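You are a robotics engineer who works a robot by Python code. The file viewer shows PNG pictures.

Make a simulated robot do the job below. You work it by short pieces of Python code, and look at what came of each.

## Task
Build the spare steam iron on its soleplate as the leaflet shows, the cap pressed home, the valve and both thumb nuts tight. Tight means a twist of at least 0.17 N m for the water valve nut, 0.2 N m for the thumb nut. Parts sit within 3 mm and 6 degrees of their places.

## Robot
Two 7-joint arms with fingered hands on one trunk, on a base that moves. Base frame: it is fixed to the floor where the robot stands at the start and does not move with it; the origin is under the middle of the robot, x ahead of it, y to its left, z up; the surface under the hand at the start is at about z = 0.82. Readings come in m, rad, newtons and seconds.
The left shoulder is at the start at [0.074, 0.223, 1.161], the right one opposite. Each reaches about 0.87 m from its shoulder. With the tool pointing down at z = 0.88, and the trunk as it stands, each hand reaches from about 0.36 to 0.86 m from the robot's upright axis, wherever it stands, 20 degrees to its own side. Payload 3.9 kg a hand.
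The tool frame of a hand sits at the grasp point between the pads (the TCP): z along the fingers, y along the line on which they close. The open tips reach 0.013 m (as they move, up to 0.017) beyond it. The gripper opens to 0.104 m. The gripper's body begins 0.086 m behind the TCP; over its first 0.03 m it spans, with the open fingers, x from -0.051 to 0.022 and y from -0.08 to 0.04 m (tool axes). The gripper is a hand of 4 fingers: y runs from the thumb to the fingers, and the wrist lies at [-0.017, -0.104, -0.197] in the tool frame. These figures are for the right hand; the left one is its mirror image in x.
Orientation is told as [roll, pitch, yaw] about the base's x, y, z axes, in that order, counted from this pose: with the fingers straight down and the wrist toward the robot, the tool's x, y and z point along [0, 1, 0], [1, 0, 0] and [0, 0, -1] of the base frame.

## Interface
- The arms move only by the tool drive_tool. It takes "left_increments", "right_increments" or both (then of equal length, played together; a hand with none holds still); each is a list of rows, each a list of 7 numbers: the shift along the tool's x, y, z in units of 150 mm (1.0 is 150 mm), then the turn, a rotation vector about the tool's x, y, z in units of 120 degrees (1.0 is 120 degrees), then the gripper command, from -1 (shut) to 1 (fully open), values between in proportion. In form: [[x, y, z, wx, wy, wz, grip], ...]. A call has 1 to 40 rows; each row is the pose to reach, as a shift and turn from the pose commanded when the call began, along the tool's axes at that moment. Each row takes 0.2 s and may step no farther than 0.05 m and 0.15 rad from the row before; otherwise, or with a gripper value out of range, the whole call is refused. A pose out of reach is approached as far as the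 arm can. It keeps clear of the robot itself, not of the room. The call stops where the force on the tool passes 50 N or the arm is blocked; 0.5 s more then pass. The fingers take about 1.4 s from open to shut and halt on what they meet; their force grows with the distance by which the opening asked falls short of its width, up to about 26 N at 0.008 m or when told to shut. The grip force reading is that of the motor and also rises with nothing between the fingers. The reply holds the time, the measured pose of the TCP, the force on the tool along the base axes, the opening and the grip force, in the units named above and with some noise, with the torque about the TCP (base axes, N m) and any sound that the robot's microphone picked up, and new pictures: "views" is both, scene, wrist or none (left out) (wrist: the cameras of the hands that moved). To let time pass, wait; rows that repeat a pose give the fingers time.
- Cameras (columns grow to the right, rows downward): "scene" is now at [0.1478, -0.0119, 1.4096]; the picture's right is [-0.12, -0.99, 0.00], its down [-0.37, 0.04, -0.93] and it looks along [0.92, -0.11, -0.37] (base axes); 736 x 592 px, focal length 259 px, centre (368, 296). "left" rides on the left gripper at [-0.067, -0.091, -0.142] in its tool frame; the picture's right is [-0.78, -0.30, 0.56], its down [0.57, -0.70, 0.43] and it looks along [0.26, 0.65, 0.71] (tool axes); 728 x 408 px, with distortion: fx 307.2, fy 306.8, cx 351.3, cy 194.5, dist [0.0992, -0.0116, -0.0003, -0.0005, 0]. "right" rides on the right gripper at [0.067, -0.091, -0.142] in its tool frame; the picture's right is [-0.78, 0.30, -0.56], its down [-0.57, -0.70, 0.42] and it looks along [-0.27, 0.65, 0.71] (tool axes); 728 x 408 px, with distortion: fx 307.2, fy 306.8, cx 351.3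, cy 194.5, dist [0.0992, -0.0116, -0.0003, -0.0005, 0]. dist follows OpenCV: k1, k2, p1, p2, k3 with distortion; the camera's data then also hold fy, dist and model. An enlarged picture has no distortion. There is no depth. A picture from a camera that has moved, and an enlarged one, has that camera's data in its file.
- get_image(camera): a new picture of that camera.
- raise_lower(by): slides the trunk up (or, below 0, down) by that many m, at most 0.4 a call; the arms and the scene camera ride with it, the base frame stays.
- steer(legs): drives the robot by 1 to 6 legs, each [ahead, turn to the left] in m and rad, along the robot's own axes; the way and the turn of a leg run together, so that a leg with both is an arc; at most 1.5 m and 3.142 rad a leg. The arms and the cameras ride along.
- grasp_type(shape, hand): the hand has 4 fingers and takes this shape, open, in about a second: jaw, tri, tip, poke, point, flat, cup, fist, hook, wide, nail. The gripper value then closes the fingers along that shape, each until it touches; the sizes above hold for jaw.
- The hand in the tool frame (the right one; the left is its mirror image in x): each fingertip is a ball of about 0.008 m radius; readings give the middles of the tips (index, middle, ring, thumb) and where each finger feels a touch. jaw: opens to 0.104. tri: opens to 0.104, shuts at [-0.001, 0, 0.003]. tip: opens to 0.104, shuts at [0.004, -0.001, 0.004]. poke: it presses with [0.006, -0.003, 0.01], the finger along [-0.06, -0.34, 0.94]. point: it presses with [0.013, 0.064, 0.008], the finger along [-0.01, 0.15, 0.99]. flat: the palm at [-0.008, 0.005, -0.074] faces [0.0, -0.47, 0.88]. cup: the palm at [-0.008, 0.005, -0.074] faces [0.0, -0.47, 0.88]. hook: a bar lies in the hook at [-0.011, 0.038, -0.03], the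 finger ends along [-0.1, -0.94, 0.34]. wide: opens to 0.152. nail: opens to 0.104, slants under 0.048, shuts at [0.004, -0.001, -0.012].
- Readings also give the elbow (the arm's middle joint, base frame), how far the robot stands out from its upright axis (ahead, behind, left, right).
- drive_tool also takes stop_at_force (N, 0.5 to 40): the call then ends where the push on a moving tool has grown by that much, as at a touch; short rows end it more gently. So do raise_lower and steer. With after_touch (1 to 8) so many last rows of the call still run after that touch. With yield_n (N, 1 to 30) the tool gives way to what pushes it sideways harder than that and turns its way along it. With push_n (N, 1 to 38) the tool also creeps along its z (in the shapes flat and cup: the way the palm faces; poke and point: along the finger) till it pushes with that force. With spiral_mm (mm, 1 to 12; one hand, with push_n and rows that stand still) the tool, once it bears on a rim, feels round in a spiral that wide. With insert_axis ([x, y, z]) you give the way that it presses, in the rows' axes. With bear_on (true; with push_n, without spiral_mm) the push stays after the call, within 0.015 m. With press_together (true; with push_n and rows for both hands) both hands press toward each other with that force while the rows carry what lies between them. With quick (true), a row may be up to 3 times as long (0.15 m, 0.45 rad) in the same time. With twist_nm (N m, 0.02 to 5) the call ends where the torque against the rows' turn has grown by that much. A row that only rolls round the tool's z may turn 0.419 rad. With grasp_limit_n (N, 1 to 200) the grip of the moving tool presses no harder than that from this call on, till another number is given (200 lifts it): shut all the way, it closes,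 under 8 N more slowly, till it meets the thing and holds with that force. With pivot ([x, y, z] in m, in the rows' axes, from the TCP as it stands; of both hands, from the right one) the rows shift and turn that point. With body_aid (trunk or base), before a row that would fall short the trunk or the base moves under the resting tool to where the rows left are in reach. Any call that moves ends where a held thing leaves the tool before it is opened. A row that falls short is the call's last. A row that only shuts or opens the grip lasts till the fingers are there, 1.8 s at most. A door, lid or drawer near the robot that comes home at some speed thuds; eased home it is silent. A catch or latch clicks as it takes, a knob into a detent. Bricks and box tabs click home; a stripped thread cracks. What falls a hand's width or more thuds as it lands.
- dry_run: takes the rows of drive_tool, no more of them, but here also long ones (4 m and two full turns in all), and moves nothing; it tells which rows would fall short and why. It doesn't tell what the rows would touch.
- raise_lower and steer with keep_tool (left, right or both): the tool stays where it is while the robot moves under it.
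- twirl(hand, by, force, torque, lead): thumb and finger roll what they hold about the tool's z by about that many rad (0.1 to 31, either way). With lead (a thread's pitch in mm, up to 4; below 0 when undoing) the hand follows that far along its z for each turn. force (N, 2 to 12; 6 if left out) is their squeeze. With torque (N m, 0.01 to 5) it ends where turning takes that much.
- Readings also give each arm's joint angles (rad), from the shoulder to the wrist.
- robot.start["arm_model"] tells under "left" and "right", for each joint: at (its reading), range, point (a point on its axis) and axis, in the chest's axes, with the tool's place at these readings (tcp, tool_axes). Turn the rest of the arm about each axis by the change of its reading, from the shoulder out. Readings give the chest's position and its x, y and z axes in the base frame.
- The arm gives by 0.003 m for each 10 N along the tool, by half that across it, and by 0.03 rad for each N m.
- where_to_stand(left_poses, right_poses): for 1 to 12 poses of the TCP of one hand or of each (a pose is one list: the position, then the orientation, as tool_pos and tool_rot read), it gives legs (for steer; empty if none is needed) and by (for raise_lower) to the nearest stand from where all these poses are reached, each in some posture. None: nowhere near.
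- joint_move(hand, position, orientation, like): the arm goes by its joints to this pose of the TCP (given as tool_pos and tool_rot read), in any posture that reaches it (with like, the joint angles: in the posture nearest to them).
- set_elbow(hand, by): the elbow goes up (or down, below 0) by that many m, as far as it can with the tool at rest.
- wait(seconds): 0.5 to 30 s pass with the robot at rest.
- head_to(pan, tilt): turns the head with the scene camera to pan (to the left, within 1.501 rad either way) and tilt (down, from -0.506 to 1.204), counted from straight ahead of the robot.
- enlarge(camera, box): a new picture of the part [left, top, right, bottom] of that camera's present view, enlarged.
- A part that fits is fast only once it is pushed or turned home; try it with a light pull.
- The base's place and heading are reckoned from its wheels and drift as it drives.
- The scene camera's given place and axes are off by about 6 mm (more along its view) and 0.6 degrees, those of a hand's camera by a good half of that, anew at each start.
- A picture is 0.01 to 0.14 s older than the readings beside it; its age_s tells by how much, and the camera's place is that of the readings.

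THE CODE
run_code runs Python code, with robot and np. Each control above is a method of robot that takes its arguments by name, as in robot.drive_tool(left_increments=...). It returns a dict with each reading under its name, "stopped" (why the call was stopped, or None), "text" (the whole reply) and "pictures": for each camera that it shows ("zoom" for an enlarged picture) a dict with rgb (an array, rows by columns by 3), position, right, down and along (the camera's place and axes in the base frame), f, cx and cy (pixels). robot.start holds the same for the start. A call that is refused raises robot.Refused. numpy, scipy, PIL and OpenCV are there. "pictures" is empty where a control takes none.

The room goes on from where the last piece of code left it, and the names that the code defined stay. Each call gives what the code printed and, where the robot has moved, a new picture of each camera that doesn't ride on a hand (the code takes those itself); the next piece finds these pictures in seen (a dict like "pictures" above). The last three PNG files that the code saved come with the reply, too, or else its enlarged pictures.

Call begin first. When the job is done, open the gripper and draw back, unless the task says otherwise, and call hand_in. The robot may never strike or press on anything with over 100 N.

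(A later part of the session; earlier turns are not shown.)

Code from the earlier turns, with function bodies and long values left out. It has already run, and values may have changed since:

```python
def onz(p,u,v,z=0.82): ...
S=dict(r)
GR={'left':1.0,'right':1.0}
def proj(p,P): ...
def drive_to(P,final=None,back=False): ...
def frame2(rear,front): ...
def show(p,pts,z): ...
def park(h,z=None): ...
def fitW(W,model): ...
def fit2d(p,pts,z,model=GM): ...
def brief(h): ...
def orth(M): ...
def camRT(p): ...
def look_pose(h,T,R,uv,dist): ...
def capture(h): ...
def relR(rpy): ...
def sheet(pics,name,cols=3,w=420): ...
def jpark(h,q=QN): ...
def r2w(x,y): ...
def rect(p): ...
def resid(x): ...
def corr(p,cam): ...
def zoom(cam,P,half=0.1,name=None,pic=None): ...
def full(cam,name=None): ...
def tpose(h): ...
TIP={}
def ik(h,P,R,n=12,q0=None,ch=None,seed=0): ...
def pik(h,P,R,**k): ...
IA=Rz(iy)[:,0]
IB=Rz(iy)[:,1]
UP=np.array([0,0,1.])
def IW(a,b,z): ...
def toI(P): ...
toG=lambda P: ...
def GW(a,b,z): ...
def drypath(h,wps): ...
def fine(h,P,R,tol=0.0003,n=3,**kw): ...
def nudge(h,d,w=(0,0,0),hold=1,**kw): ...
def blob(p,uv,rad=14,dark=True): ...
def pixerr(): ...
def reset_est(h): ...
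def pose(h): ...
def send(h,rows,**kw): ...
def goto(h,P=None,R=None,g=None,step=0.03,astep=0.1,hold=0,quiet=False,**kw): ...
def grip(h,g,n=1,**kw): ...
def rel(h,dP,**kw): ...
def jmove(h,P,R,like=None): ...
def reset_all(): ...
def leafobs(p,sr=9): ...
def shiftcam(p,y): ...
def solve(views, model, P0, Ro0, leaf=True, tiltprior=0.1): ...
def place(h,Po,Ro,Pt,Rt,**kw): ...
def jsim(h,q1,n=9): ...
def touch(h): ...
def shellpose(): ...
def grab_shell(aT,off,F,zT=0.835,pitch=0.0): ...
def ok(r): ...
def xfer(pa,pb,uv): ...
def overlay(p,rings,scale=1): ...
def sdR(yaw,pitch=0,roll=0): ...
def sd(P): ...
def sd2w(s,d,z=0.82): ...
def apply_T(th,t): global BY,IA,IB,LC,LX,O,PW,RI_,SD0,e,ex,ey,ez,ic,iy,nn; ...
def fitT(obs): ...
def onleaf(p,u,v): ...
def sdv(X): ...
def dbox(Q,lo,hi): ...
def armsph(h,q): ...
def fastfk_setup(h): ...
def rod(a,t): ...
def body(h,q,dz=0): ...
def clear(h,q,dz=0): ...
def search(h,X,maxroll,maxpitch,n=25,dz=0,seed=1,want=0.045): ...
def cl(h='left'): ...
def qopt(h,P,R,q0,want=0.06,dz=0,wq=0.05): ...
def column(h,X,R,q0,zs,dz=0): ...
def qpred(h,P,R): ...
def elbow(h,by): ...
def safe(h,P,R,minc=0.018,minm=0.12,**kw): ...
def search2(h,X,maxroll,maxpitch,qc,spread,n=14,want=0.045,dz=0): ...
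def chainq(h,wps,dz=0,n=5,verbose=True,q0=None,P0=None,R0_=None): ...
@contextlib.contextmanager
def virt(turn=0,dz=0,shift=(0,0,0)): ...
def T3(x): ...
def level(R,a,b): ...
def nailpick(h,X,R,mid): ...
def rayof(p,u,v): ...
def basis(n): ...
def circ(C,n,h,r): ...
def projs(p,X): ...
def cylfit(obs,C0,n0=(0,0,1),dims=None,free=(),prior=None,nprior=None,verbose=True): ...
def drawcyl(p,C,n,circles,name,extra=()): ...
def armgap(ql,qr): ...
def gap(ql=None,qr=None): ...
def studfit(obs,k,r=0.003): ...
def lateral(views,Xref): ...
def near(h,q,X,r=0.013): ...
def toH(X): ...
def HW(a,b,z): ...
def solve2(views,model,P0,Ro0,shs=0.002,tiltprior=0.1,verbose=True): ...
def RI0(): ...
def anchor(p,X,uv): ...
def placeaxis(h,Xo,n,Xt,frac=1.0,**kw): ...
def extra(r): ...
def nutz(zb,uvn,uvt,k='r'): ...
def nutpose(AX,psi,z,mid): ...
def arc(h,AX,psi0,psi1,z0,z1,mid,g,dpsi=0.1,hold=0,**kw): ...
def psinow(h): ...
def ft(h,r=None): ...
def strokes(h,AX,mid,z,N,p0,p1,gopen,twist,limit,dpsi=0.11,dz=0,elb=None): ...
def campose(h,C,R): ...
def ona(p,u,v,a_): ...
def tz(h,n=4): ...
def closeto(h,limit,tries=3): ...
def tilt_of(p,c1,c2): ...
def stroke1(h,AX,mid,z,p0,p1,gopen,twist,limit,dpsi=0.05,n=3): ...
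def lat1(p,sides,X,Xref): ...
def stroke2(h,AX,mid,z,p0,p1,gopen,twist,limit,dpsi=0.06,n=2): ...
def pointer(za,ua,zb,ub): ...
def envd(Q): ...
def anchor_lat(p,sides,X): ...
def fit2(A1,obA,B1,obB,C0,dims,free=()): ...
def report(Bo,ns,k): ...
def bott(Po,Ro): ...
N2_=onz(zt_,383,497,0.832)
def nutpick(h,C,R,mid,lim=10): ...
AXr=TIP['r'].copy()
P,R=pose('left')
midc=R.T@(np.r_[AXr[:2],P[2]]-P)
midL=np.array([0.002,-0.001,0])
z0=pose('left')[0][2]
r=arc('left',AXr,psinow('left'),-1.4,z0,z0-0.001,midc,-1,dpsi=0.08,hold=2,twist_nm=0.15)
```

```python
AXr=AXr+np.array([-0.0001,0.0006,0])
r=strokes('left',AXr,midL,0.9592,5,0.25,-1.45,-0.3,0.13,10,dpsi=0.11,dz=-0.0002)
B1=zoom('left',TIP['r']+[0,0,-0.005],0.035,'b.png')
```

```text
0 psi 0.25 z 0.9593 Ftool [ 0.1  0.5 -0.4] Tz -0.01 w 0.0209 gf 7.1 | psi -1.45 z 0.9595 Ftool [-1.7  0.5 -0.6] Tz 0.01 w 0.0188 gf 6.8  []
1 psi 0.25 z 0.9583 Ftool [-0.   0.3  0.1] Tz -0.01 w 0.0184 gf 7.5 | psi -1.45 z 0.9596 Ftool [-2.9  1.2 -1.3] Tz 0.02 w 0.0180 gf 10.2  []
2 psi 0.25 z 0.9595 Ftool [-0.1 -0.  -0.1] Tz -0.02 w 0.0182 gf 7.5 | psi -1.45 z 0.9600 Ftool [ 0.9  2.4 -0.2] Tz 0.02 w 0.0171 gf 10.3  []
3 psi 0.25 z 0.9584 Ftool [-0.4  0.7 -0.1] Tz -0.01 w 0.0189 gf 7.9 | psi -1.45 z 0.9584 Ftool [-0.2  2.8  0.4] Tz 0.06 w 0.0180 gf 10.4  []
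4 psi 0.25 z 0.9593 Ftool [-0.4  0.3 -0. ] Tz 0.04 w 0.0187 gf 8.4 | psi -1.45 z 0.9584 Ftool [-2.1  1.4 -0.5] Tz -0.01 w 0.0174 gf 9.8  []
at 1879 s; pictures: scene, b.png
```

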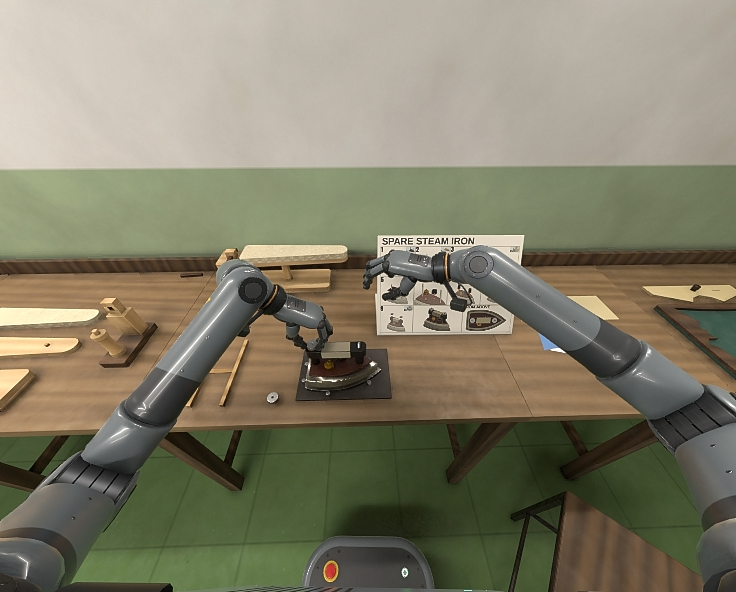

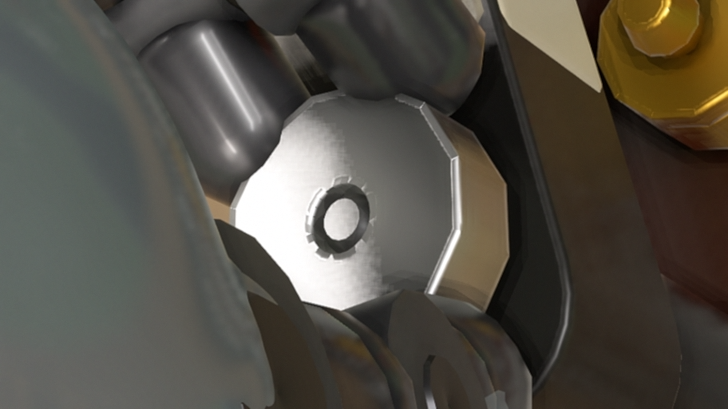

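```python
r=strokes('left',AXr,midL,0.9580,6,0.25,-1.45,-0.3,0.11,10,dpsi=0.11,dz=-0.00015)
B1=zoom('left',TIP['r']+[0,0,-0.005],0.035,'b.png')
```

```text
0 psi 0.25 z 0.9586 Ftool [-0.1  0.4 -0. ] Tz 0.00 w 0.0205 gf 7.2 | psi -1.45 z 0.9582 Ftool [-0.8  2.2  0.2] Tz 0.02 w 0.0196 gf 10.2  []
1 psi 0.25 z 0.9578 Ftool [ 0.1  0.6 -0.3] Tz 0.03 w 0.0195 gf 7.0 | psi -1.45 z 0.9582 Ftool [2.2 2.4 0. ] Tz 0.04 w 0.0184 gf 10.2  []
2 psi 0.25 z 0.9575 Ftool [-0.2  0.4 -0.2] Tz -0.02 w 0.0181 gf 7.3 | psi -1.45 z 0.9585 Ftool [ 2.6  0.9 -2.3] Tz 0.02 w 0.0152 gf 9.7  []
3 psi 0.25 z 0.9577 Ftool [-0.2 -0.  -0.1] Tz 0.01 w 0.0191 gf 10.4 | psi -1.45 z 0.9557 Ftool [-0.2 -0.1 -0.6] Tz 0.01 w 0.0188 gf 10.0  []
4 psi 0.25 z 0.9566 Ftool [-0.   0.2  0.2] Tz 0.00 w 0.0175 gf 8.4 | psi -1.45 z 0.9566 Ftool [1.7 0.6 0. ] Tz 0.00 w 0.0182 gf 10.1  []
5 psi 0.25 z 0.9565 Ftool [ 0.1  0.3 -0.1] Tz -0.05 w 0.0195 gf 7.1 | psi -1.45 z 0.9567 Ftool [ 2.5  2.2 -0.4] Tz 0.00 w 0.0177 gf 10.2  []
at 1940 s; pictures: scene, b.png
```

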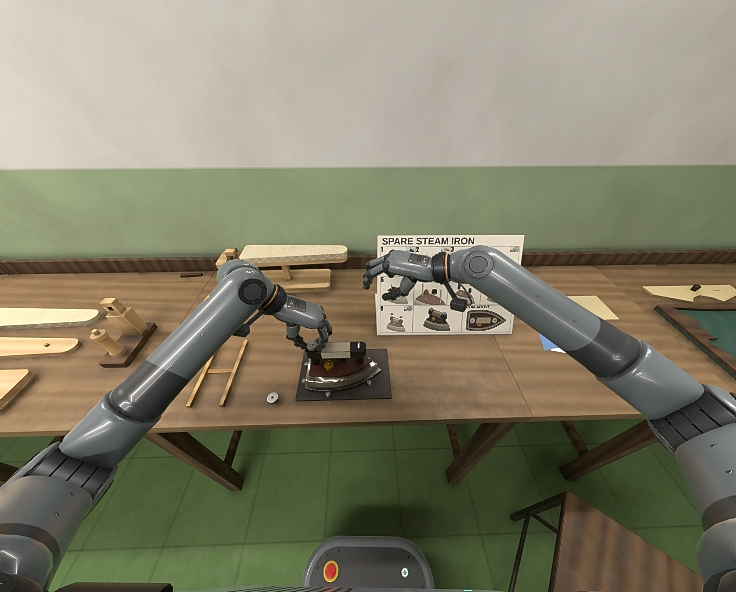

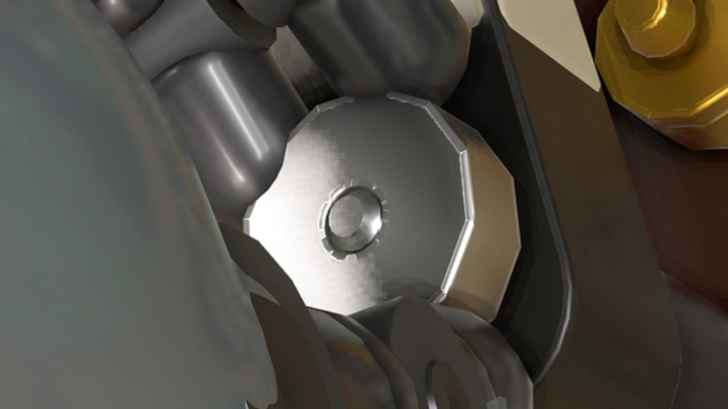

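```python
r=strokes('left',AXr,midL,0.9570,4,0.25,-1.45,-0.3,0.10,10,dpsi=0.10,dz=-0.0001)
print(S['left_touch'])
B1=zoom('left',TIP['r']+[0,0,-0.005],0.035,'b.png')
```

```text
0 psi 0.25 z 0.9563 Ftool [-0.2  0.7 -0.3] Tz 0.01 w 0.0197 gf 7.4 | psi -1.45 z 0.9573 Ftool [2.  3.1 0.1] Tz 0.03 w 0.0171 gf 10.0  []
1 psi 0.25 z 0.9561 Ftool [-0.6  0.2 -0.3] Tz 0.03 w 0.0162 gf 9.9 | psi -0.27 z 0.9567 Ftool [-0.3  0.8  0.4] Tz 0.11 w 0.0161 gf 10.3 stopped in row 7 (left hand): the torque grew by the amount asked; the commanded pose is now the measured one []
[[-0.0128, 0.017, 0.0129], [0.0088, 0.0096, 0.0035], None, [0.0011, -0.0133, 0.0028]]
at 1958 s; pictures: scene, b.png
```

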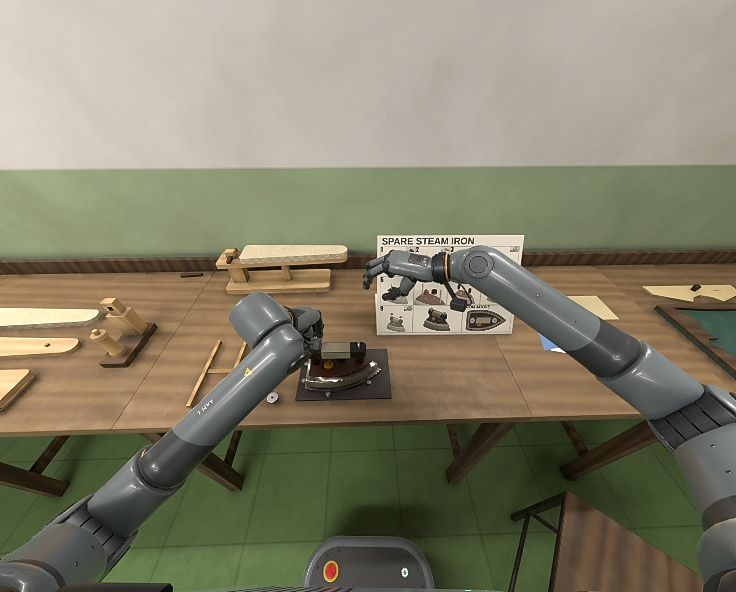

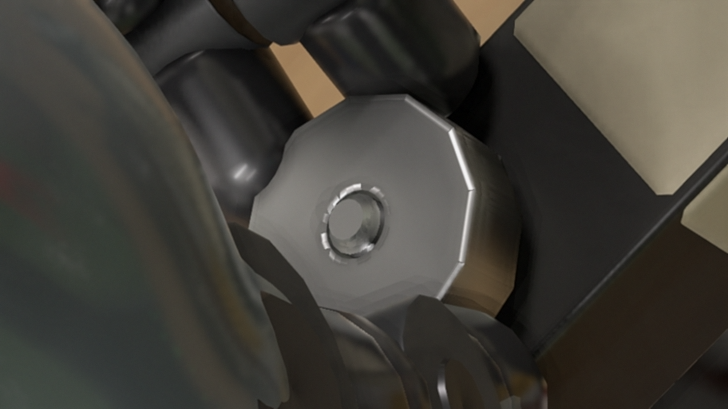

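```python
send('left',[[0,0,0,0,0,0,-0.3]]); GR['left']=-0.3
rel('left',[0,0,0.004],quiet=True)
st=stroke2('left',AXr,midL,0.9582,0.0,-1.4,-0.3,0.10,12,dpsi=0.08)
B1=zoom('left',TIP['r']+[0,0,-0.005],0.035,'b.png')
```

```text
psi -0.00 z 0.9595 Ftool [-1.2  1.2  0.1] Tz 0.03 w 0.0168 gf 8.2 | psi -1.40 z 0.9587 Ftool [-1.2  1.2 -1.2] Tz 0.04 w 0.0144 gf 12.1  T [0.   0.03 0.04] F [-2.5 -1.5  0.4] [] 
    touch [[-0.0054, 0.0092, 0.0051], [0.008, 0.0113, 0.0037], None, [0.0012, -0.0151, 0.0026]]
at 1969 s; pictures: scene, b.png
```

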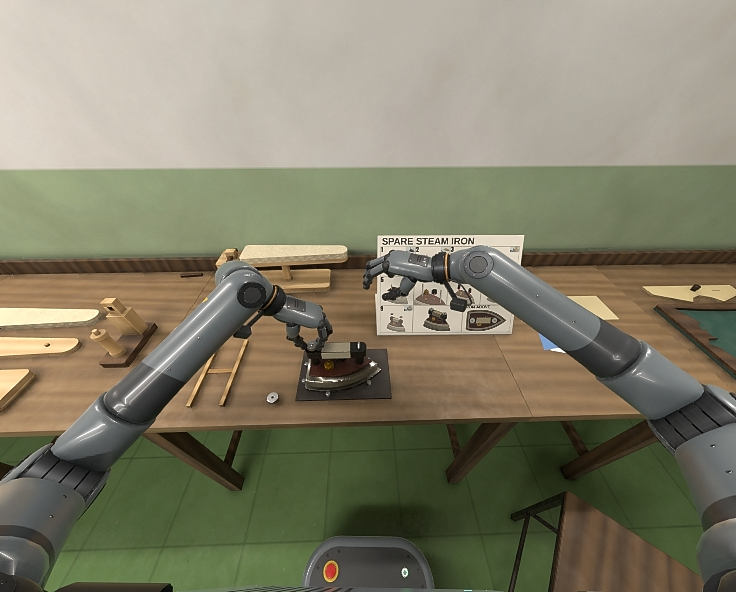

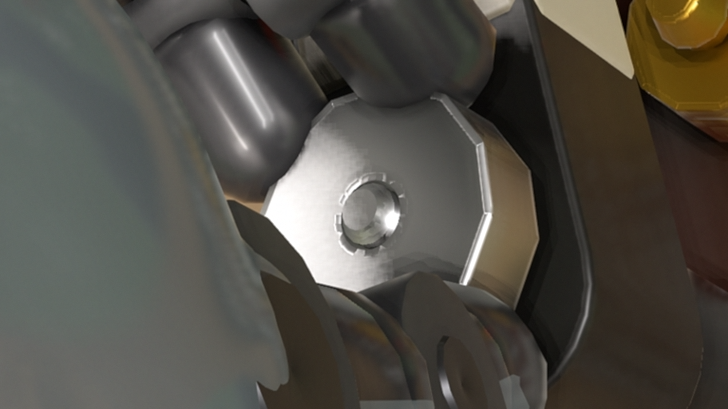

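```python
for k in range(4):
    st=stroke2('left',AXr,midL,0.9574,0.1,-1.4,-0.3,0.10,10,dpsi=0.09,n=1)
    if st[0]: break
B1=zoom('left',TIP['r']+[0,0,-0.005],0.035,'b.png')
```

```text
psi 0.10 z 0.9564 Ftool [-0.5  0.5  0.2] Tz 0.01 w 0.0167 gf 6.8 | psi -1.40 z 0.9577 Ftool [-2.5  2.6  0.2] Tz 0.05 w 0.0167 gf 9.7  T [0.02 0.   0.06] F [-2.6 -1.1  0.1] [] 
    touch [[-0.0047, 0.0088, 0.004], [0.0092, 0.01, 0.0038], None, [0.0021, -0.0139, 0.0028]]
psi 0.10 z 0.9569 Ftool [-0.9  1.  -0.1] Tz 0.01 w 0.0188 gf 7.2 | psi -1.40 z 0.9586 Ftool [ 2.4  0.8 -1.7] Tz 0.10 w 0.0173 gf 10.0  T [-0.05 -0.02  0.13] F [ 1.  -2.4  0.1] [] 
    touch [[-0.0065, 0.0101, 0.0041], [0.0086, 0.01, 0.0047], None, [-0.0009, -0.0134, 0.0033]]
psi 0.10 z 0.9560 Ftool [-0.1  0.  -0. ] Tz -0.03 w 0.0196 gf 7.1 | psi -0.36 z 0.9564 Ftool [-0.5 -0.5  0.5] Tz 0.05 w 0.0194 gf 10.0 stopped in row 6 (left hand): the torque grew by the amount asked; the commanded pose is now the measured one T [0.01 0.   0.1 ] F [-0.8  0.6  0.3] [] 
    touch [[-0.0048, 0.0116, 0.0033], [0.0069, 0.0107, 0.0032], None, [-0.0013, -0.0126, 0.0024]]
at 2002 s; pictures: scene, b.png
```

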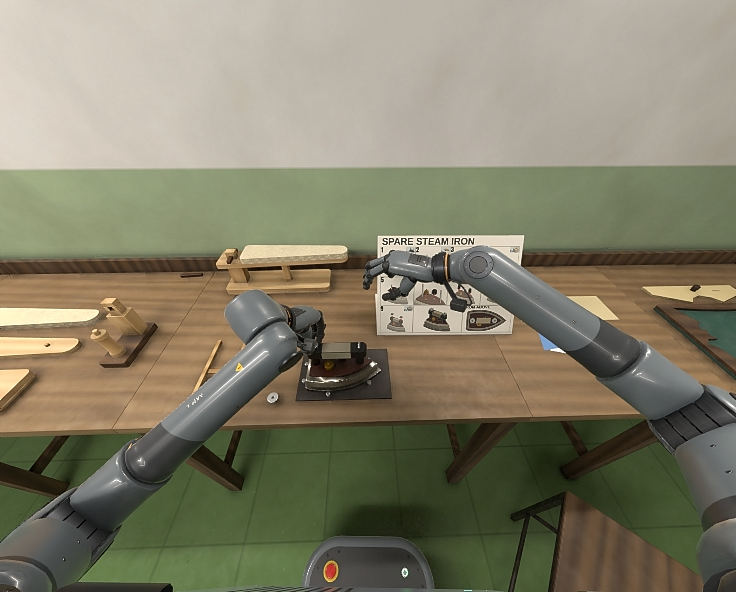

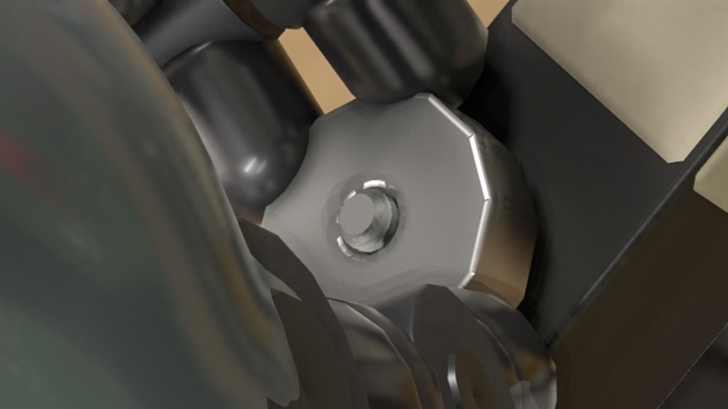

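```python
send('left',[[0,0,0,0,0,0,-0.18]]); GR['left']=-0.18
r=rel('left',[0,0,0.05],step=0.01); extra(r)
P,R=pose('right'); print(sd(P)); 
Pn=P+(TIP['f']-TIP['r']); 
chainq('right',[(Pn,R)])
print(sd(N2_))
chainq('left',[(np.r_[N2_[:2],1.0],sdR(-0.15)),(np.r_[N2_[:2],0.90],sdR(-0.15)),(np.r_[N2_[:2],0.835],sdR(-0.15))])
```

```text
left t 2005.3 pos [1.5148 0.93   1.0081] rot [ 0.002  0.002 -1.001] F [-0.5, 0.3, -0.3] T [-0.01, -0.03, 0.02] w 0.0423 gf 0.0 stop 

[1.524 0.174 1.066]
[1.412 0.179 1.065] [ 0.54  1.01 -0.37  1.8   2.03 -0.91 -0.88] mg 0.71 (0.148, 'iron', 'thumb') [(0.161, 'leaf', 'palm'), (0.18, 'gus1', 'palm'), (0.191, 'iron', 'index')]
[1.783 0.028 0.832]
[1.783 0.028 1.   ] [-0.08  0.36 -0.09  2.51  0.31 -1.71  0.23] mg 0.00 (0.057, 'iron', 'index') [(0.094, 'iron', 'index'), (0.211, 'table', 'index'), (0.331, 'leaf', 'index')]
[1.783 0.028 0.9  ] [-0.28  0.33 -0.18  2.36  0.19 -1.37  0.16] mg 0.16 (0.06, 'iron', 'index') [(0.06, 'iron', 'index'), (0.111, 'table', 'index'), (0.298, 'leaf', 'index')]
[1.783 0.028 0.835] [-0.34  0.31 -0.22  2.21  0.15 -1.17  0.14] mg 0.30 (0.033, 'iron', 'index') [(0.033, 'iron', 'index'), (0.046, 'table', 'index'), (0.282, 'leaf', 'index')]
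at 2005 s; pictures: scene
```

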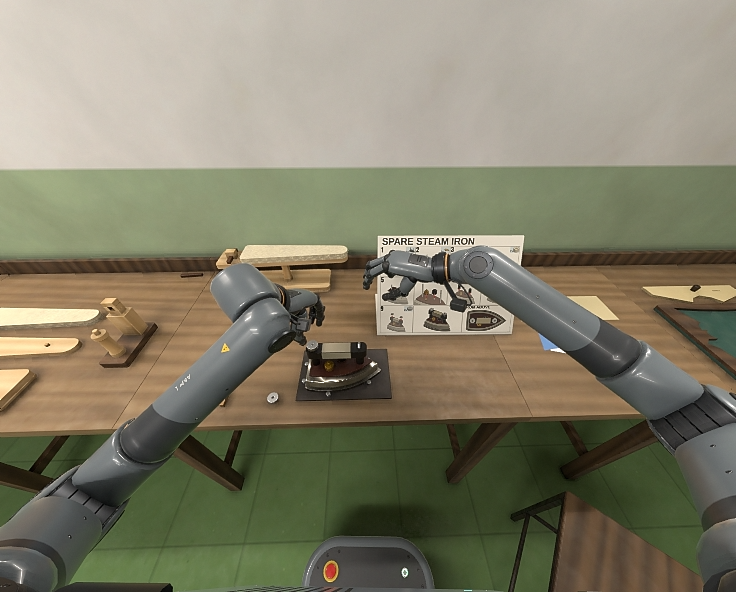

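```python
ok(safe('right',Pn,pose('right')[1]))
Rn=sdR(-0.15)
ok(goto('left',sd2w(1.78,0.09,1.0),Rn,step=0.015,astep=0.06,stop_at_force=8))
ok(goto('left',sd2w(1.785,0.05,0.93),Rn,step=0.015,stop_at_force=8))
ok(goto('left',np.r_[N2_[:2],0.875],Rn,step=0.015,stop_at_force=8))
B1=zoom('left',N2_,0.04,'b.png'); print(proj(B1,N2_))
```

```text
q [ 0.54  1.01 -0.37  1.8   2.04 -0.91 -0.89] elbow [ 1.092 -0.192  1.129] tcp [1.412 0.178 1.066] [(0.16, 'leaf', 'palm'), (0.179, 'gus1', 'palm'), (0.192, 'iron', 'index')]
left t 2012.0 pos [1.5729 1.0163 1.0011] rot [ 0.001  0.001 -0.831] F [-0.6, -0.3, -0.1] T [0.0, -0.01, 0.02] w 0.0423 gf 0.0 stop 
left t 2015.7 pos [1.5435 1.0452 0.9293] rot [ 0.001  0.002 -0.831] F [0.7, 0.7, 0.2] T [-0.01, -0.04, -0.01] w 0.0423 gf 0.0 stop 
left t 2018.5 pos [1.5259 1.0571 0.876 ] rot [ 0.001  0.002 -0.831] F [0.2, -0.2, -1.2] T [0.0, -0.01, -0.01] w 0.0423 gf 0.1 stop 
[368.65235763 222.33943763]
at 2018 s; pictures: scene, b.png
```

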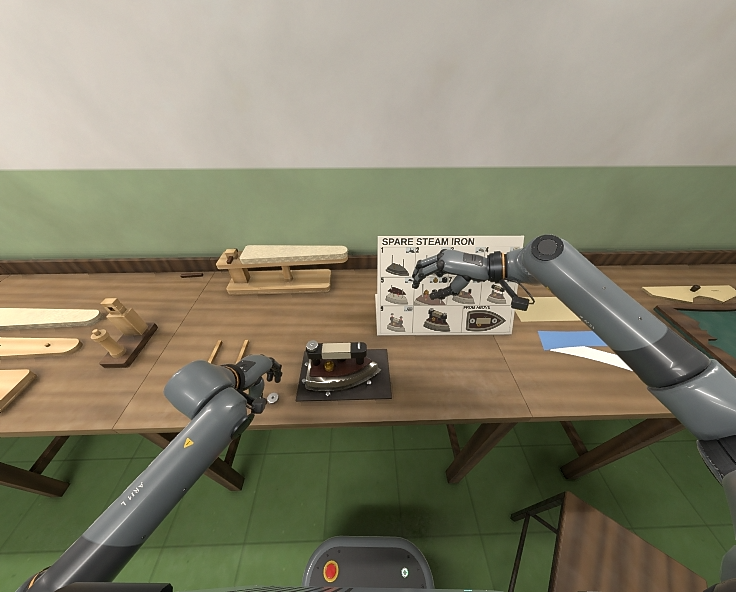

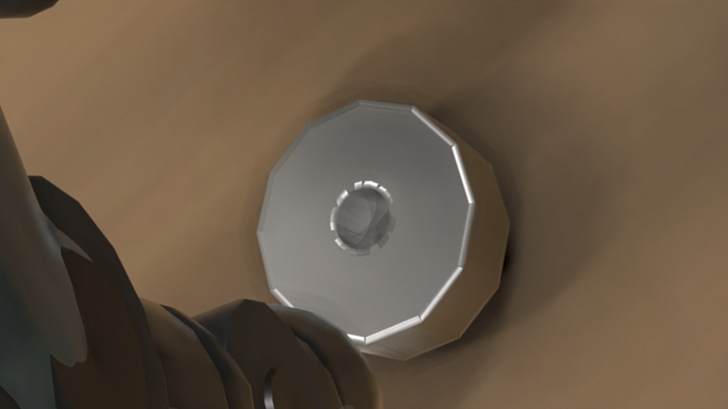

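```python
C=onz(B1,362,218,0.832); print(C,N2_)
nutpick('left',C,Rn,np.array([0.0015,-0.002,0.0035])); print(S['left_touch'])
B1=zoom('left',pose('left')[0]-[0,0,0.003],0.035,'b.png')
```

```text
[1.52673676 1.0570627  0.832     ] [1.52577748 1.05732801 0.832     ]
left t 2021.9 pos [1.5278 1.0543 0.8328] rot [ 0.001  0.    -0.831] F [-0.1, -0.1, -0.4] T [-0.03, 0.0, 0.03] w 0.0425 gf 0.1 stop stopped in row 8 (left hand): the force on the tool changed by as much as was asked; the c
   > left_touch: [[-0.0139, 0.0302, 0.0125], -, -, -]
left t 2025.7 pos [1.5254 1.0543 0.834 ] rot [ 0.003  0.002 -0.829] F [0.3, 0.0, 0.3] T [-0.02, -0.01, 0.0] w 0.0167 gf 7.0 stop 
   > left_mean force: [0.19, 0.28, 0.61]
   > left_touch: [[-0.0033, 0.0102, 0.0035], [0.0065, 0.0112, 0.0034], -, [-0.0008, -0.0144, 0.0032]]
[[-0.008, 0.0141, 0.0047], [0.0108, 0.0157, 0.0027], [0.0298, -0.005, -0.0635], [0.0002, -0.0196, 0.0033]]
left t 2027.2 pos [1.5272 1.0548 0.8602] rot [ 0.001  0.001 -0.831] F [0.5, 0.1, -0.8] T [0.0, -0.03, 0.03] w 0.0167 gf 6.8 stop 
   > left_touch: [[-0.003, 0.0106, 0.0041], [0.0071, 0.0109, 0.0042], -, [0.0008, -0.0141, 0.0029]]
[[-0.003, 0.0106, 0.0041], [0.0071, 0.0109, 0.0042], None, [0.0008, -0.0141, 0.0029]]
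at 2027 s; pictures: scene, b.png
```

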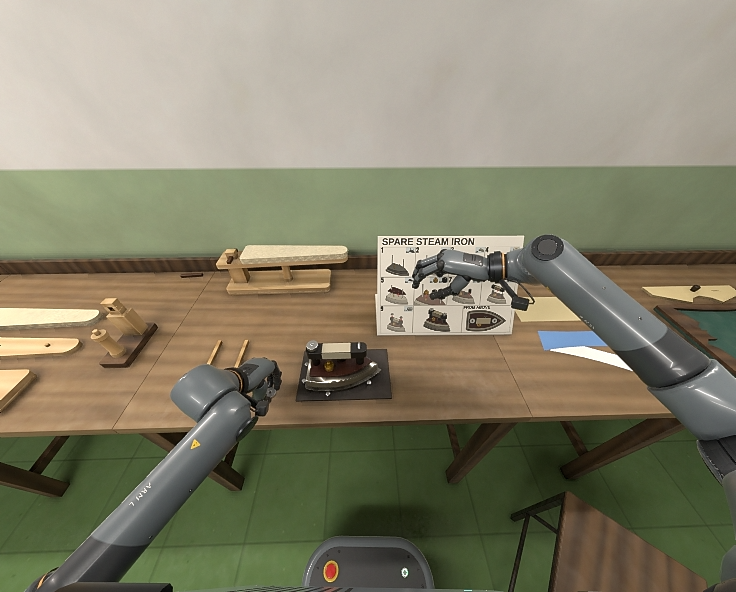

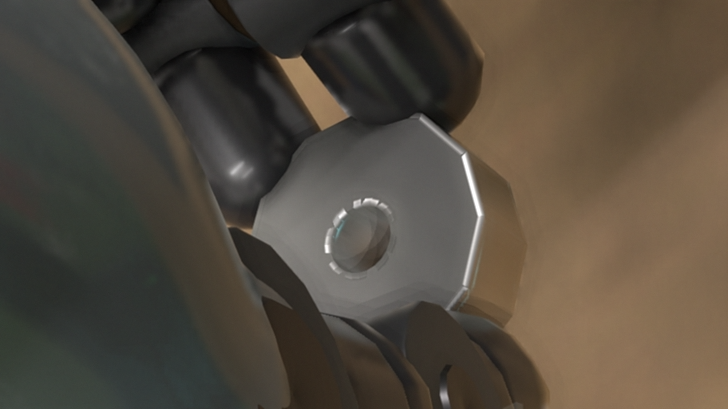

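```python
P,R=pose('left')
ok(goto('left',sd2w(1.785,0.05,0.93),Rn,step=0.015,stop_at_force=6))
ok(goto('left',sd2w(1.77,0.09,1.0),Rn,step=0.015,stop_at_force=6))
Pq,Rq_=nutpose(TIP['f'],-0.35,1.0,np.array([0.0025,-0.001,0]))
chainq('left',[(Pq,Rq_)]+[nutpose(TIP['f'],p,0.96,midL) for p in (0.3,0,-0.5,-1.0,-1.5)])
ok(goto('left',Pq,Rq_,step=0.015,stop_at_force=6))
Pq[2]=0.981; ok(goto('left',Pq,Rq_,step=0.004,stop_at_force=3))
A1=zoom('right',TIP['f']+[0,0,0.005],0.035,'a.png'); B1=zoom('left',TIP['f']+[0,0,0.005],0.035,'b.png')
```

```text
left t 2030.6 pos [1.543  1.0456 0.9308] rot [ 0.     0.003 -0.831] F [0.7, 0.1, -0.2] T [0.05, 0.02, -0.01] w 0.0167 gf 7.6 stop 
   > left_touch: [[-0.0039, 0.0094, 0.0046], [0.0066, 0.0108, 0.0049], -, [0.0002, -0.014, 0.0028]]
left t 2034.2 pos [1.5674 1.0089 1.0004] rot [ 0.002  0.002 -0.83 ] F [0.5, 0.1, -0.8] T [0.01, 0.0, 0.01] w 0.0167 gf 7.1 stop 
   > left_touch: [[-0.0041, 0.01, 0.0042], [0.008, 0.0116, 0.0042], -, [0.0007, -0.0144, 0.0029]]
[1.563 0.105 1.   ] [ 0.5   0.43 -0.71  2.14  0.29 -1.63  0.72] mg 0.37 (0.054, 'iron', 'index') [(0.06, 'iron', 'index'), (0.167, 'leaf', 'index'), (0.211, 'table', 'index')]
[1.564 0.106 0.96 ] [ 0.49  0.25 -0.83  1.94 -0.1  -1.87  1.25] mg 0.14 (0.031, 'iron', 'index') [(0.031, 'iron', 'index'), (0.147, 'leaf', 'index'), (0.171, 'table', 'index')]
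[1.564 0.106 0.96 ] [ 0.46  0.36 -0.82  2.03  0.04 -1.7   1.03] mg 0.30 (0.03, 'iron', 'index') [(0.03, 'iron', 'index'), (0.144, 'leaf', 'index'), (0.171, 'table', 'index')]
[1.564 0.105 0.96 ] [ 0.45  0.51 -0.74  2.11  0.36 -1.45  0.61] mg 0.40 (0.029, 'iron', 'index') [(0.029, 'iron', 'index'), (0.15, 'leaf', 'index'), (0.171, 'table', 'index')]
[1.564 0.104 0.96 ] [ 0.5   0.61 -0.66  2.08  0.8  -1.31  0.09] mg 0.43 (0.023, 'iron', 'thumb') [(0.023, 'iron', 'thumb'), (0.165, 'leaf', 'palm'), (0.171, 'table', 'index')]
[1.565 0.103 0.96 ] [ 0.61  0.63 -0.62  1.93  1.23 -1.36 -0.46] mg 0.58 (0.02, 'iron', 'thumb') [(0.02, 'iron', 'thumb'), (0.167, 'leaf', 'palm'), (0.171, 'table', 'index')]
left t 2043.0 pos [1.4474 0.8364 0.999 ] rot [-0.004 -0.01  -0.983] F [-0.4, -0.8, -0.2] T [0.02, -0.04, 0.0] w 0.017 gf 7.3 stop 
   > left_touch: [[-0.0034, 0.0096, 0.0042], [0.0068, 0.0109, 0.0035], -, [-0.0005, -0.0136, 0.0038]]
left t 2044.4 pos [1.4472 0.8381 0.9807] rot [-0.004  0.003 -0.993] F [1.0, -0.3, -0.5] T [0.02, 0.02, 0.02] w 0.0174 gf 7.5 stop 
   > left_touch: [[-0.0043, 0.01, 0.0049], [0.0076, 0.0098, 0.0035], -, [-0.0001, -0.0143, 0.0031]]
at 2044 s; pictures: scene, a.png, b.png
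```

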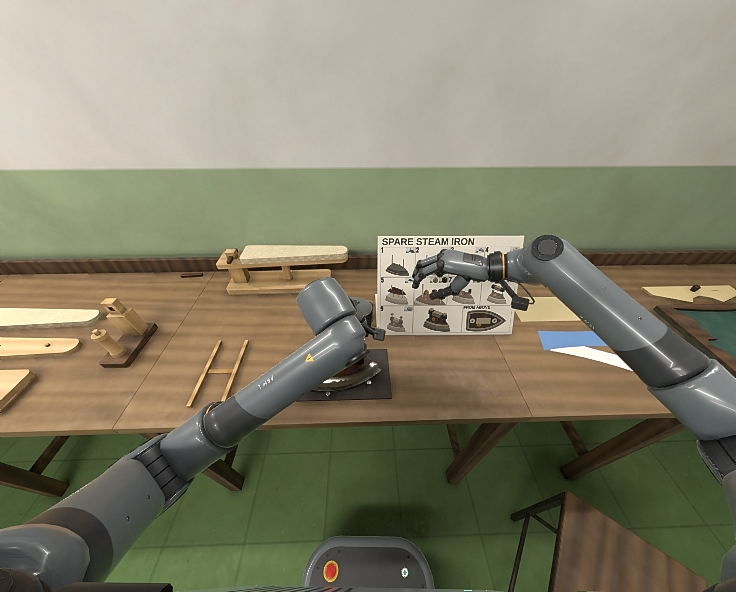

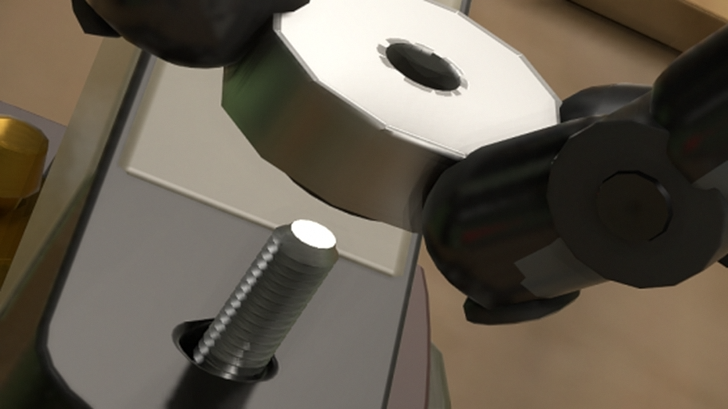

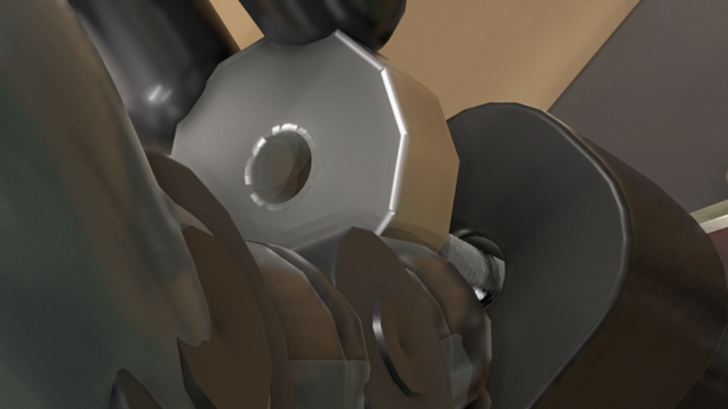

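```python
def latv(p,uv,Xref):
    o=np.array(p['position']); hdir=Xref[:2]-o[:2]; dist=np.linalg.norm(hdir); hdir/=dist; m=np.array([-hdir[1],hdir[0]])
    dr=rayof(p,*uv)[1]; return (dr[:2]@m)/(dr[:2]@hdir)*dist,m
Xf=TIP['f']
la=[latv(A1,q,Xf)[0] for q in [(271,236),(192,358),(334,262),(268,365)]]; ln,mA=latv(A1,(422,66),Xf)
lb=[latv(B1,q,Xf)[0] for q in [(450,234),(503,261)]]; lnb,mB=latv(B1,(281,166),Xf)
print(np.array(la)*1e3,ln*1e3,mA,np.array(lb)*1e3,lnb*1e3,mB)
cb=np.mean(lb)-np.sign(np.mean(lb))*0.003
d=np.linalg.solve(np.array([mA,mB]),[ln-np.mean(la),lnb-cb]); print(d*1e3,d@IA[:2]*1e3,d@IB[:2]*1e3)
drawcyl(B1,Xf,UP,[(-0.015,0.003),(-0.015,0.0043),(0,0.003)],'b.png')
```

```text
[ 2.43628773  2.24442359 -3.19403928 -3.46623176] -0.1043189017657201 [-0.69426933  0.71971529] [-2.4013409  -2.44741579] -0.8305079091031295 [0.31962659 0.94754358]
[-1.55660621 -0.95889713] 1.6982838624189627 -0.6770070409835725
at 2044 s; pictures: b.png
```

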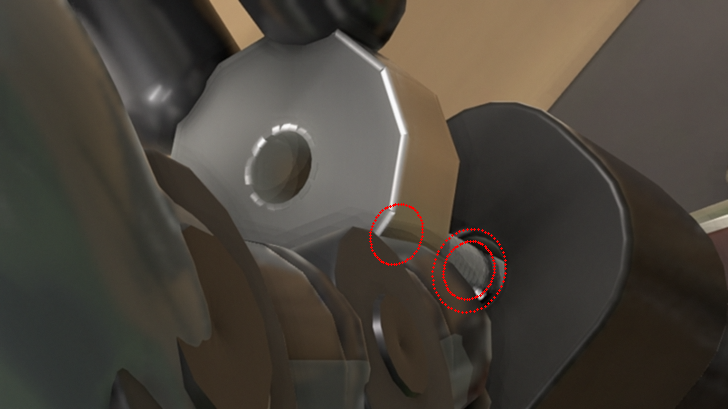

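```python
P,R=pose('left')
r=goto('left',P+np.r_[-0.9*d,-0.007],R,step=0.002,stop_at_force=2.2); extra(r)
A1=zoom('right',TIP['f']+[0,0,0.005],0.035,'a.png'); B1=zoom('left',TIP['f']+[0,0,0.005],0.035,'b.png')
```

```text
left t 2045.5 pos [1.4482 0.8376 0.976 ] rot [-0.004  0.001 -0.993] F [-0.3, 0.1, -0.4] T [-0.01, 0.0, 0.05] w 0.0169 gf 7.9 stop 
   > left_touch: [[-0.0041, 0.0102, 0.0048], [0.0085, 0.0118, 0.0036], -, [-0.0005, -0.0142, 0.0028]]
at 2046 s; pictures: scene, a.png, b.png
```

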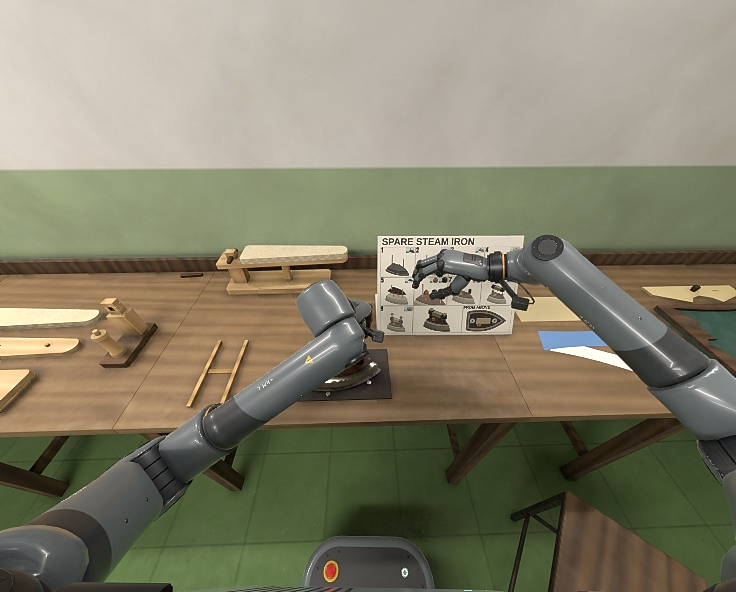

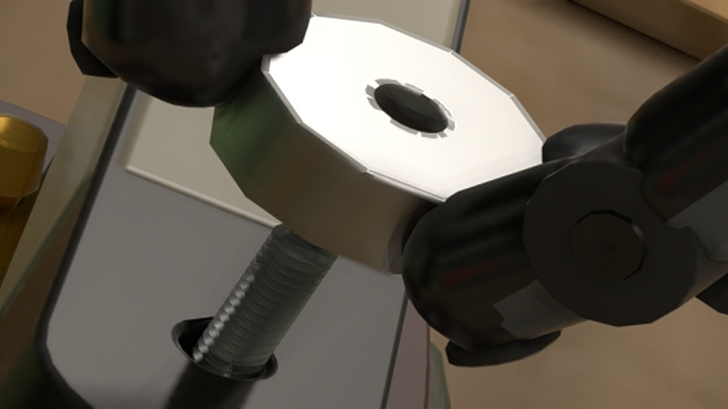

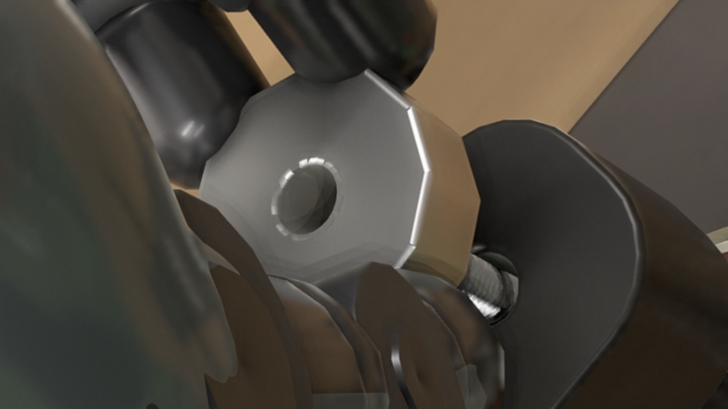

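```python
la=[latv(A1,q,Xf)[0] for q in [(271,235),(192,357),(333,261),(267,364)]]; ln,mA=latv(A1,(410,107),Xf)
lb=[latv(B1,q,Xf)[0] for q in [(471,254),(517,277)]]; lnb,mB=latv(B1,(307,199),Xf)
cb=np.mean(lb)-np.sign(np.mean(lb))*0.00285
d=np.linalg.solve(np.array([mA,mB]),[ln-np.mean(la),lnb-cb]); print(np.array(lb)*1e3,d*1e3,d@IA[:2]*1e3,d@IB[:2]*1e3)
if np.linalg.norm(d)<0.002:
    P,R=pose('left')
    r=goto('left',P+np.r_[-0.8*d,-0.002],R,step=0.002,stop_at_force=2.2)
    P,R=pose('left')
    r=goto('left',P+[0,0,-0.015],R,step=0.001,stop_at_force=2.0); extra(r)
    print(tz('left',2))
A1=zoom('right',TIP['f']+[0,0,0.0],0.035,'a.png'); B1=zoom('left',TIP['f']+[0,0,0.0],0.035,'b.png')
```

```text
[-1.70040973 -1.81976441] [ 0.63468168 -0.4599538 ] -0.009590370054864215 0.7837642223823217
left t 2046.1 pos [1.4476 0.8391 0.9735] rot [-0.004  0.001 -0.993] F [0.2, 0.2, -0.5] T [0.0, 0.04, -0.03] w 0.0169 gf 8.3 stop 
   > left_touch: [[-0.0043, 0.01, 0.0043], [0.0078, 0.0112, 0.0038], -, [-0.0001, -0.0135, 0.0024]]
left t 2049.5 pos [1.4463 0.8391 0.962 ] rot [-0.006  0.001 -0.993] F [-2.2, -1.2, -1.3] T [-0.02, -0.02, -0.01] w 0.0132 gf 6.2 stop stopped in row 14 (left hand): the force on the tool changed by as much as was asked; the 
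   > left_touch: [[-0.0057, 0.0091, 0.0036], [0.0097, 0.0109, 0.003], -, [0.0005, -0.0126, 0.003]]
stopped in row 14 (left hand): the force on the tool changed by as much as was asked; the commanded pose now lies on the row's line, as far along as the tool got
(array([0.   , 0.   , 0.015]), array([-2.36 , -1.505, -1.68 ]))
at 2050 s; pictures: scene, a.png, b.png
```

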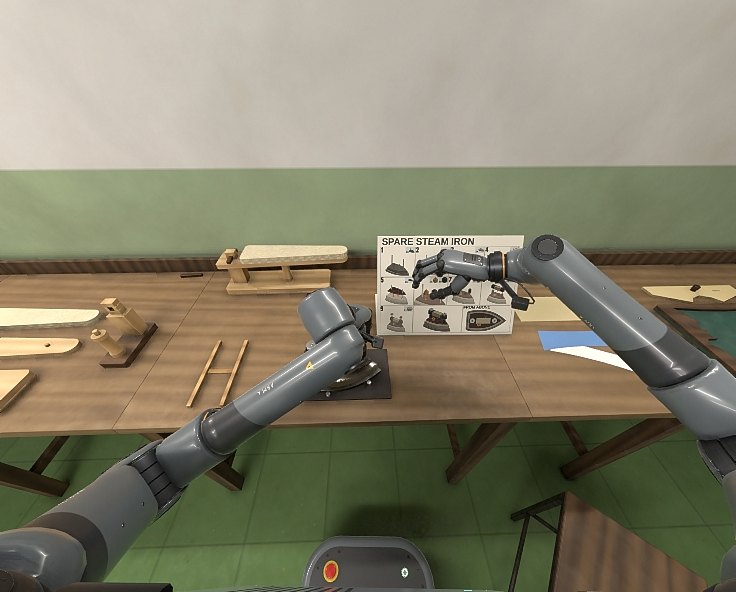

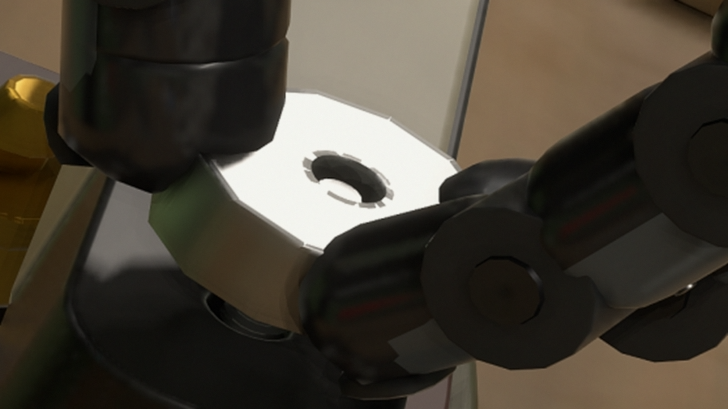

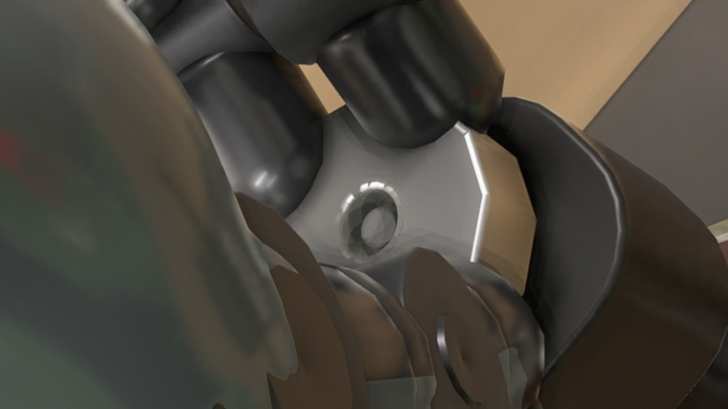

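```python
AXf=TIP['f']+np.array([-0.0005,0.0,0])
send('left',[[0,0,0,0,0,0,-0.3]]); GR['left']=-0.3
r=strokes('left',AXf,midL,0.9598,5,0.1,-1.65,-0.3,0.12,10,dpsi=0.11,dz=-0.00025)
B1=zoom('left',TIP['f']+[0,0,-0.005],0.035,'b.png')
```

```text
0 psi 0.10 z 0.9590 Ftool [-0.2  0.4 -0. ] Tz 0.00 w 0.0178 gf 7.3 | psi -1.65 z 0.9588 Ftool [-3.2  2.1  0.1] Tz 0.06 w 0.0149 gf 9.9  []
1 psi 0.10 z 0.9597 Ftool [-0.3  0.3  0. ] Tz 0.05 w 0.0186 gf 6.8 | psi -1.65 z 0.9595 Ftool [-4.3  0.2 -0.1] Tz 0.05 w 0.0165 gf 10.2  []
2 psi 0.10 z 0.9608 Ftool [-0.2  0.5 -0.1] Tz -0.01 w 0.0168 gf 7.9 | psi -1.65 z 0.9597 Ftool [-3.2  0.7 -0.8] Tz 0.04 w 0.0158 gf 9.6  []
3 psi 0.10 z 0.9592 Ftool [ 0.   0.5 -0.3] Tz -0.03 w 0.0173 gf 7.7 | psi -1.65 z 0.9585 Ftool [-5.7  0.7 -0.3] Tz 0.01 w 0.0172 gf 10.0  []
4 psi 0.10 z 0.9587 Ftool [-0.2  0.4 -0.2] Tz -0.02 w 0.0194 gf 7.1 | psi -1.65 z 0.9583 Ftool [-3.4  1.5 -1. ] Tz 0.01 w 0.0172 gf 10.0  []
at 2101 s; pictures: scene, b.png
```

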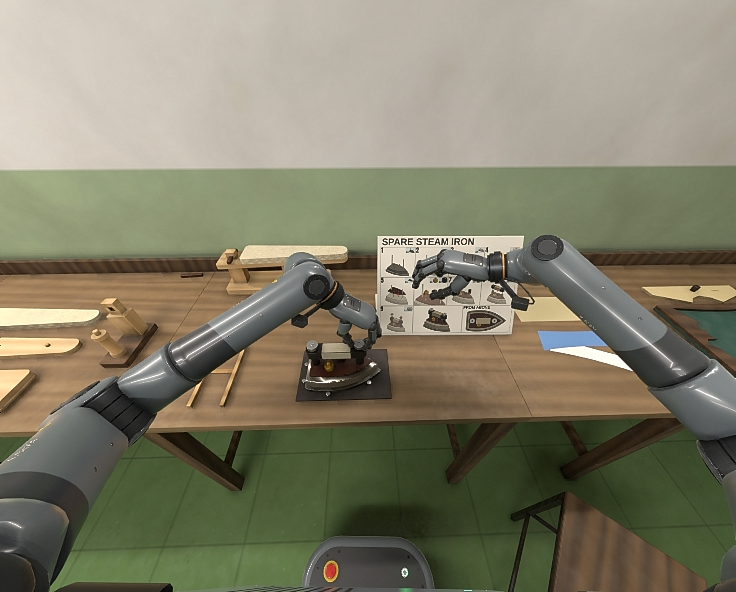

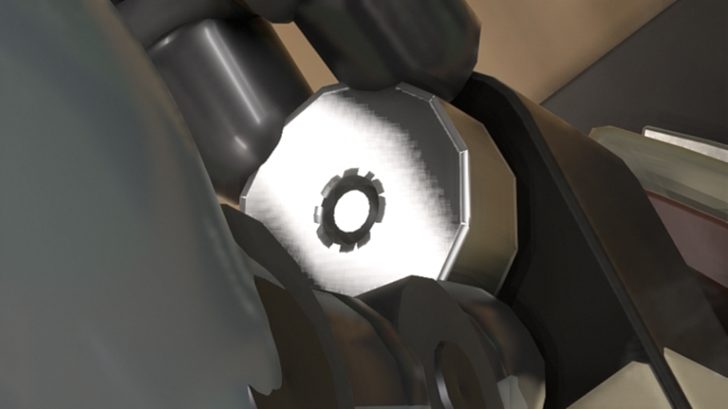

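```python
AXf=AXf-0.0005*IA-0.001*IB
r=strokes('left',AXf,midL,0.9584,6,0.1,-1.65,-0.3,0.11,10,dpsi=0.11,dz=-0.00017)
print(S['left_touch'])
B1=zoom('left',TIP['f']+[0,0,-0.005],0.035,'b.png')
```

```text
0 psi 0.10 z 0.9581 Ftool [-0.1 -0.2 -0.3] Tz -0.03 w 0.0162 gf 9.8 | psi -1.65 z 0.9584 Ftool [-1.   0.2  0.7] Tz 0.01 w 0.0175 gf 10.1  []
1 psi 0.10 z 0.9586 Ftool [-0.2  0.1 -0.2] Tz -0.01 w 0.0188 gf 6.7 | psi -1.65 z 0.9583 Ftool [ 0.8  2.2 -0.5] Tz 0.01 w 0.0182 gf 9.8  []
2 psi 0.10 z 0.9567 Ftool [-0.2 -0.1 -0.1] Tz -0.01 w 0.0188 gf 10.3 | psi -1.65 z 0.9576 Ftool [-0.8  0.3 -0. ] Tz 0.02 w 0.0188 gf 6.9  []
3 psi 0.10 z 0.9574 Ftool [-0.1 -0.3 -0.1] Tz -0.01 w 0.0186 gf 10.1 | psi -1.65 z 0.9574 Ftool [-0.  -2.4  0.3] Tz 0.02 w 0.0175 gf 9.3  []
4 psi 0.10 z 0.9578 Ftool [ 0.   0.5 -0.2] Tz 0.00 w 0.0163 gf 7.4 | psi -1.65 z 0.9578 Ftool [ 1.1 -0.8 -0.4] Tz 0.02 w 0.0160 gf 7.6  []
5 psi 0.10 z 0.9565 Ftool [-0.5  0.9 -0.3] Tz 0.01 w 0.0161 gf 7.3 | psi -1.65 z 0.9573 Ftool [-0.4 -0.8  0. ] Tz 0.03 w 0.0166 gf 8.1  []
[[-0.0051, 0.0089, 0.004], [0.009, 0.0111, 0.0037], None, [0.0009, -0.0135, 0.0023]]
at 2163 s; pictures: scene, b.png
```

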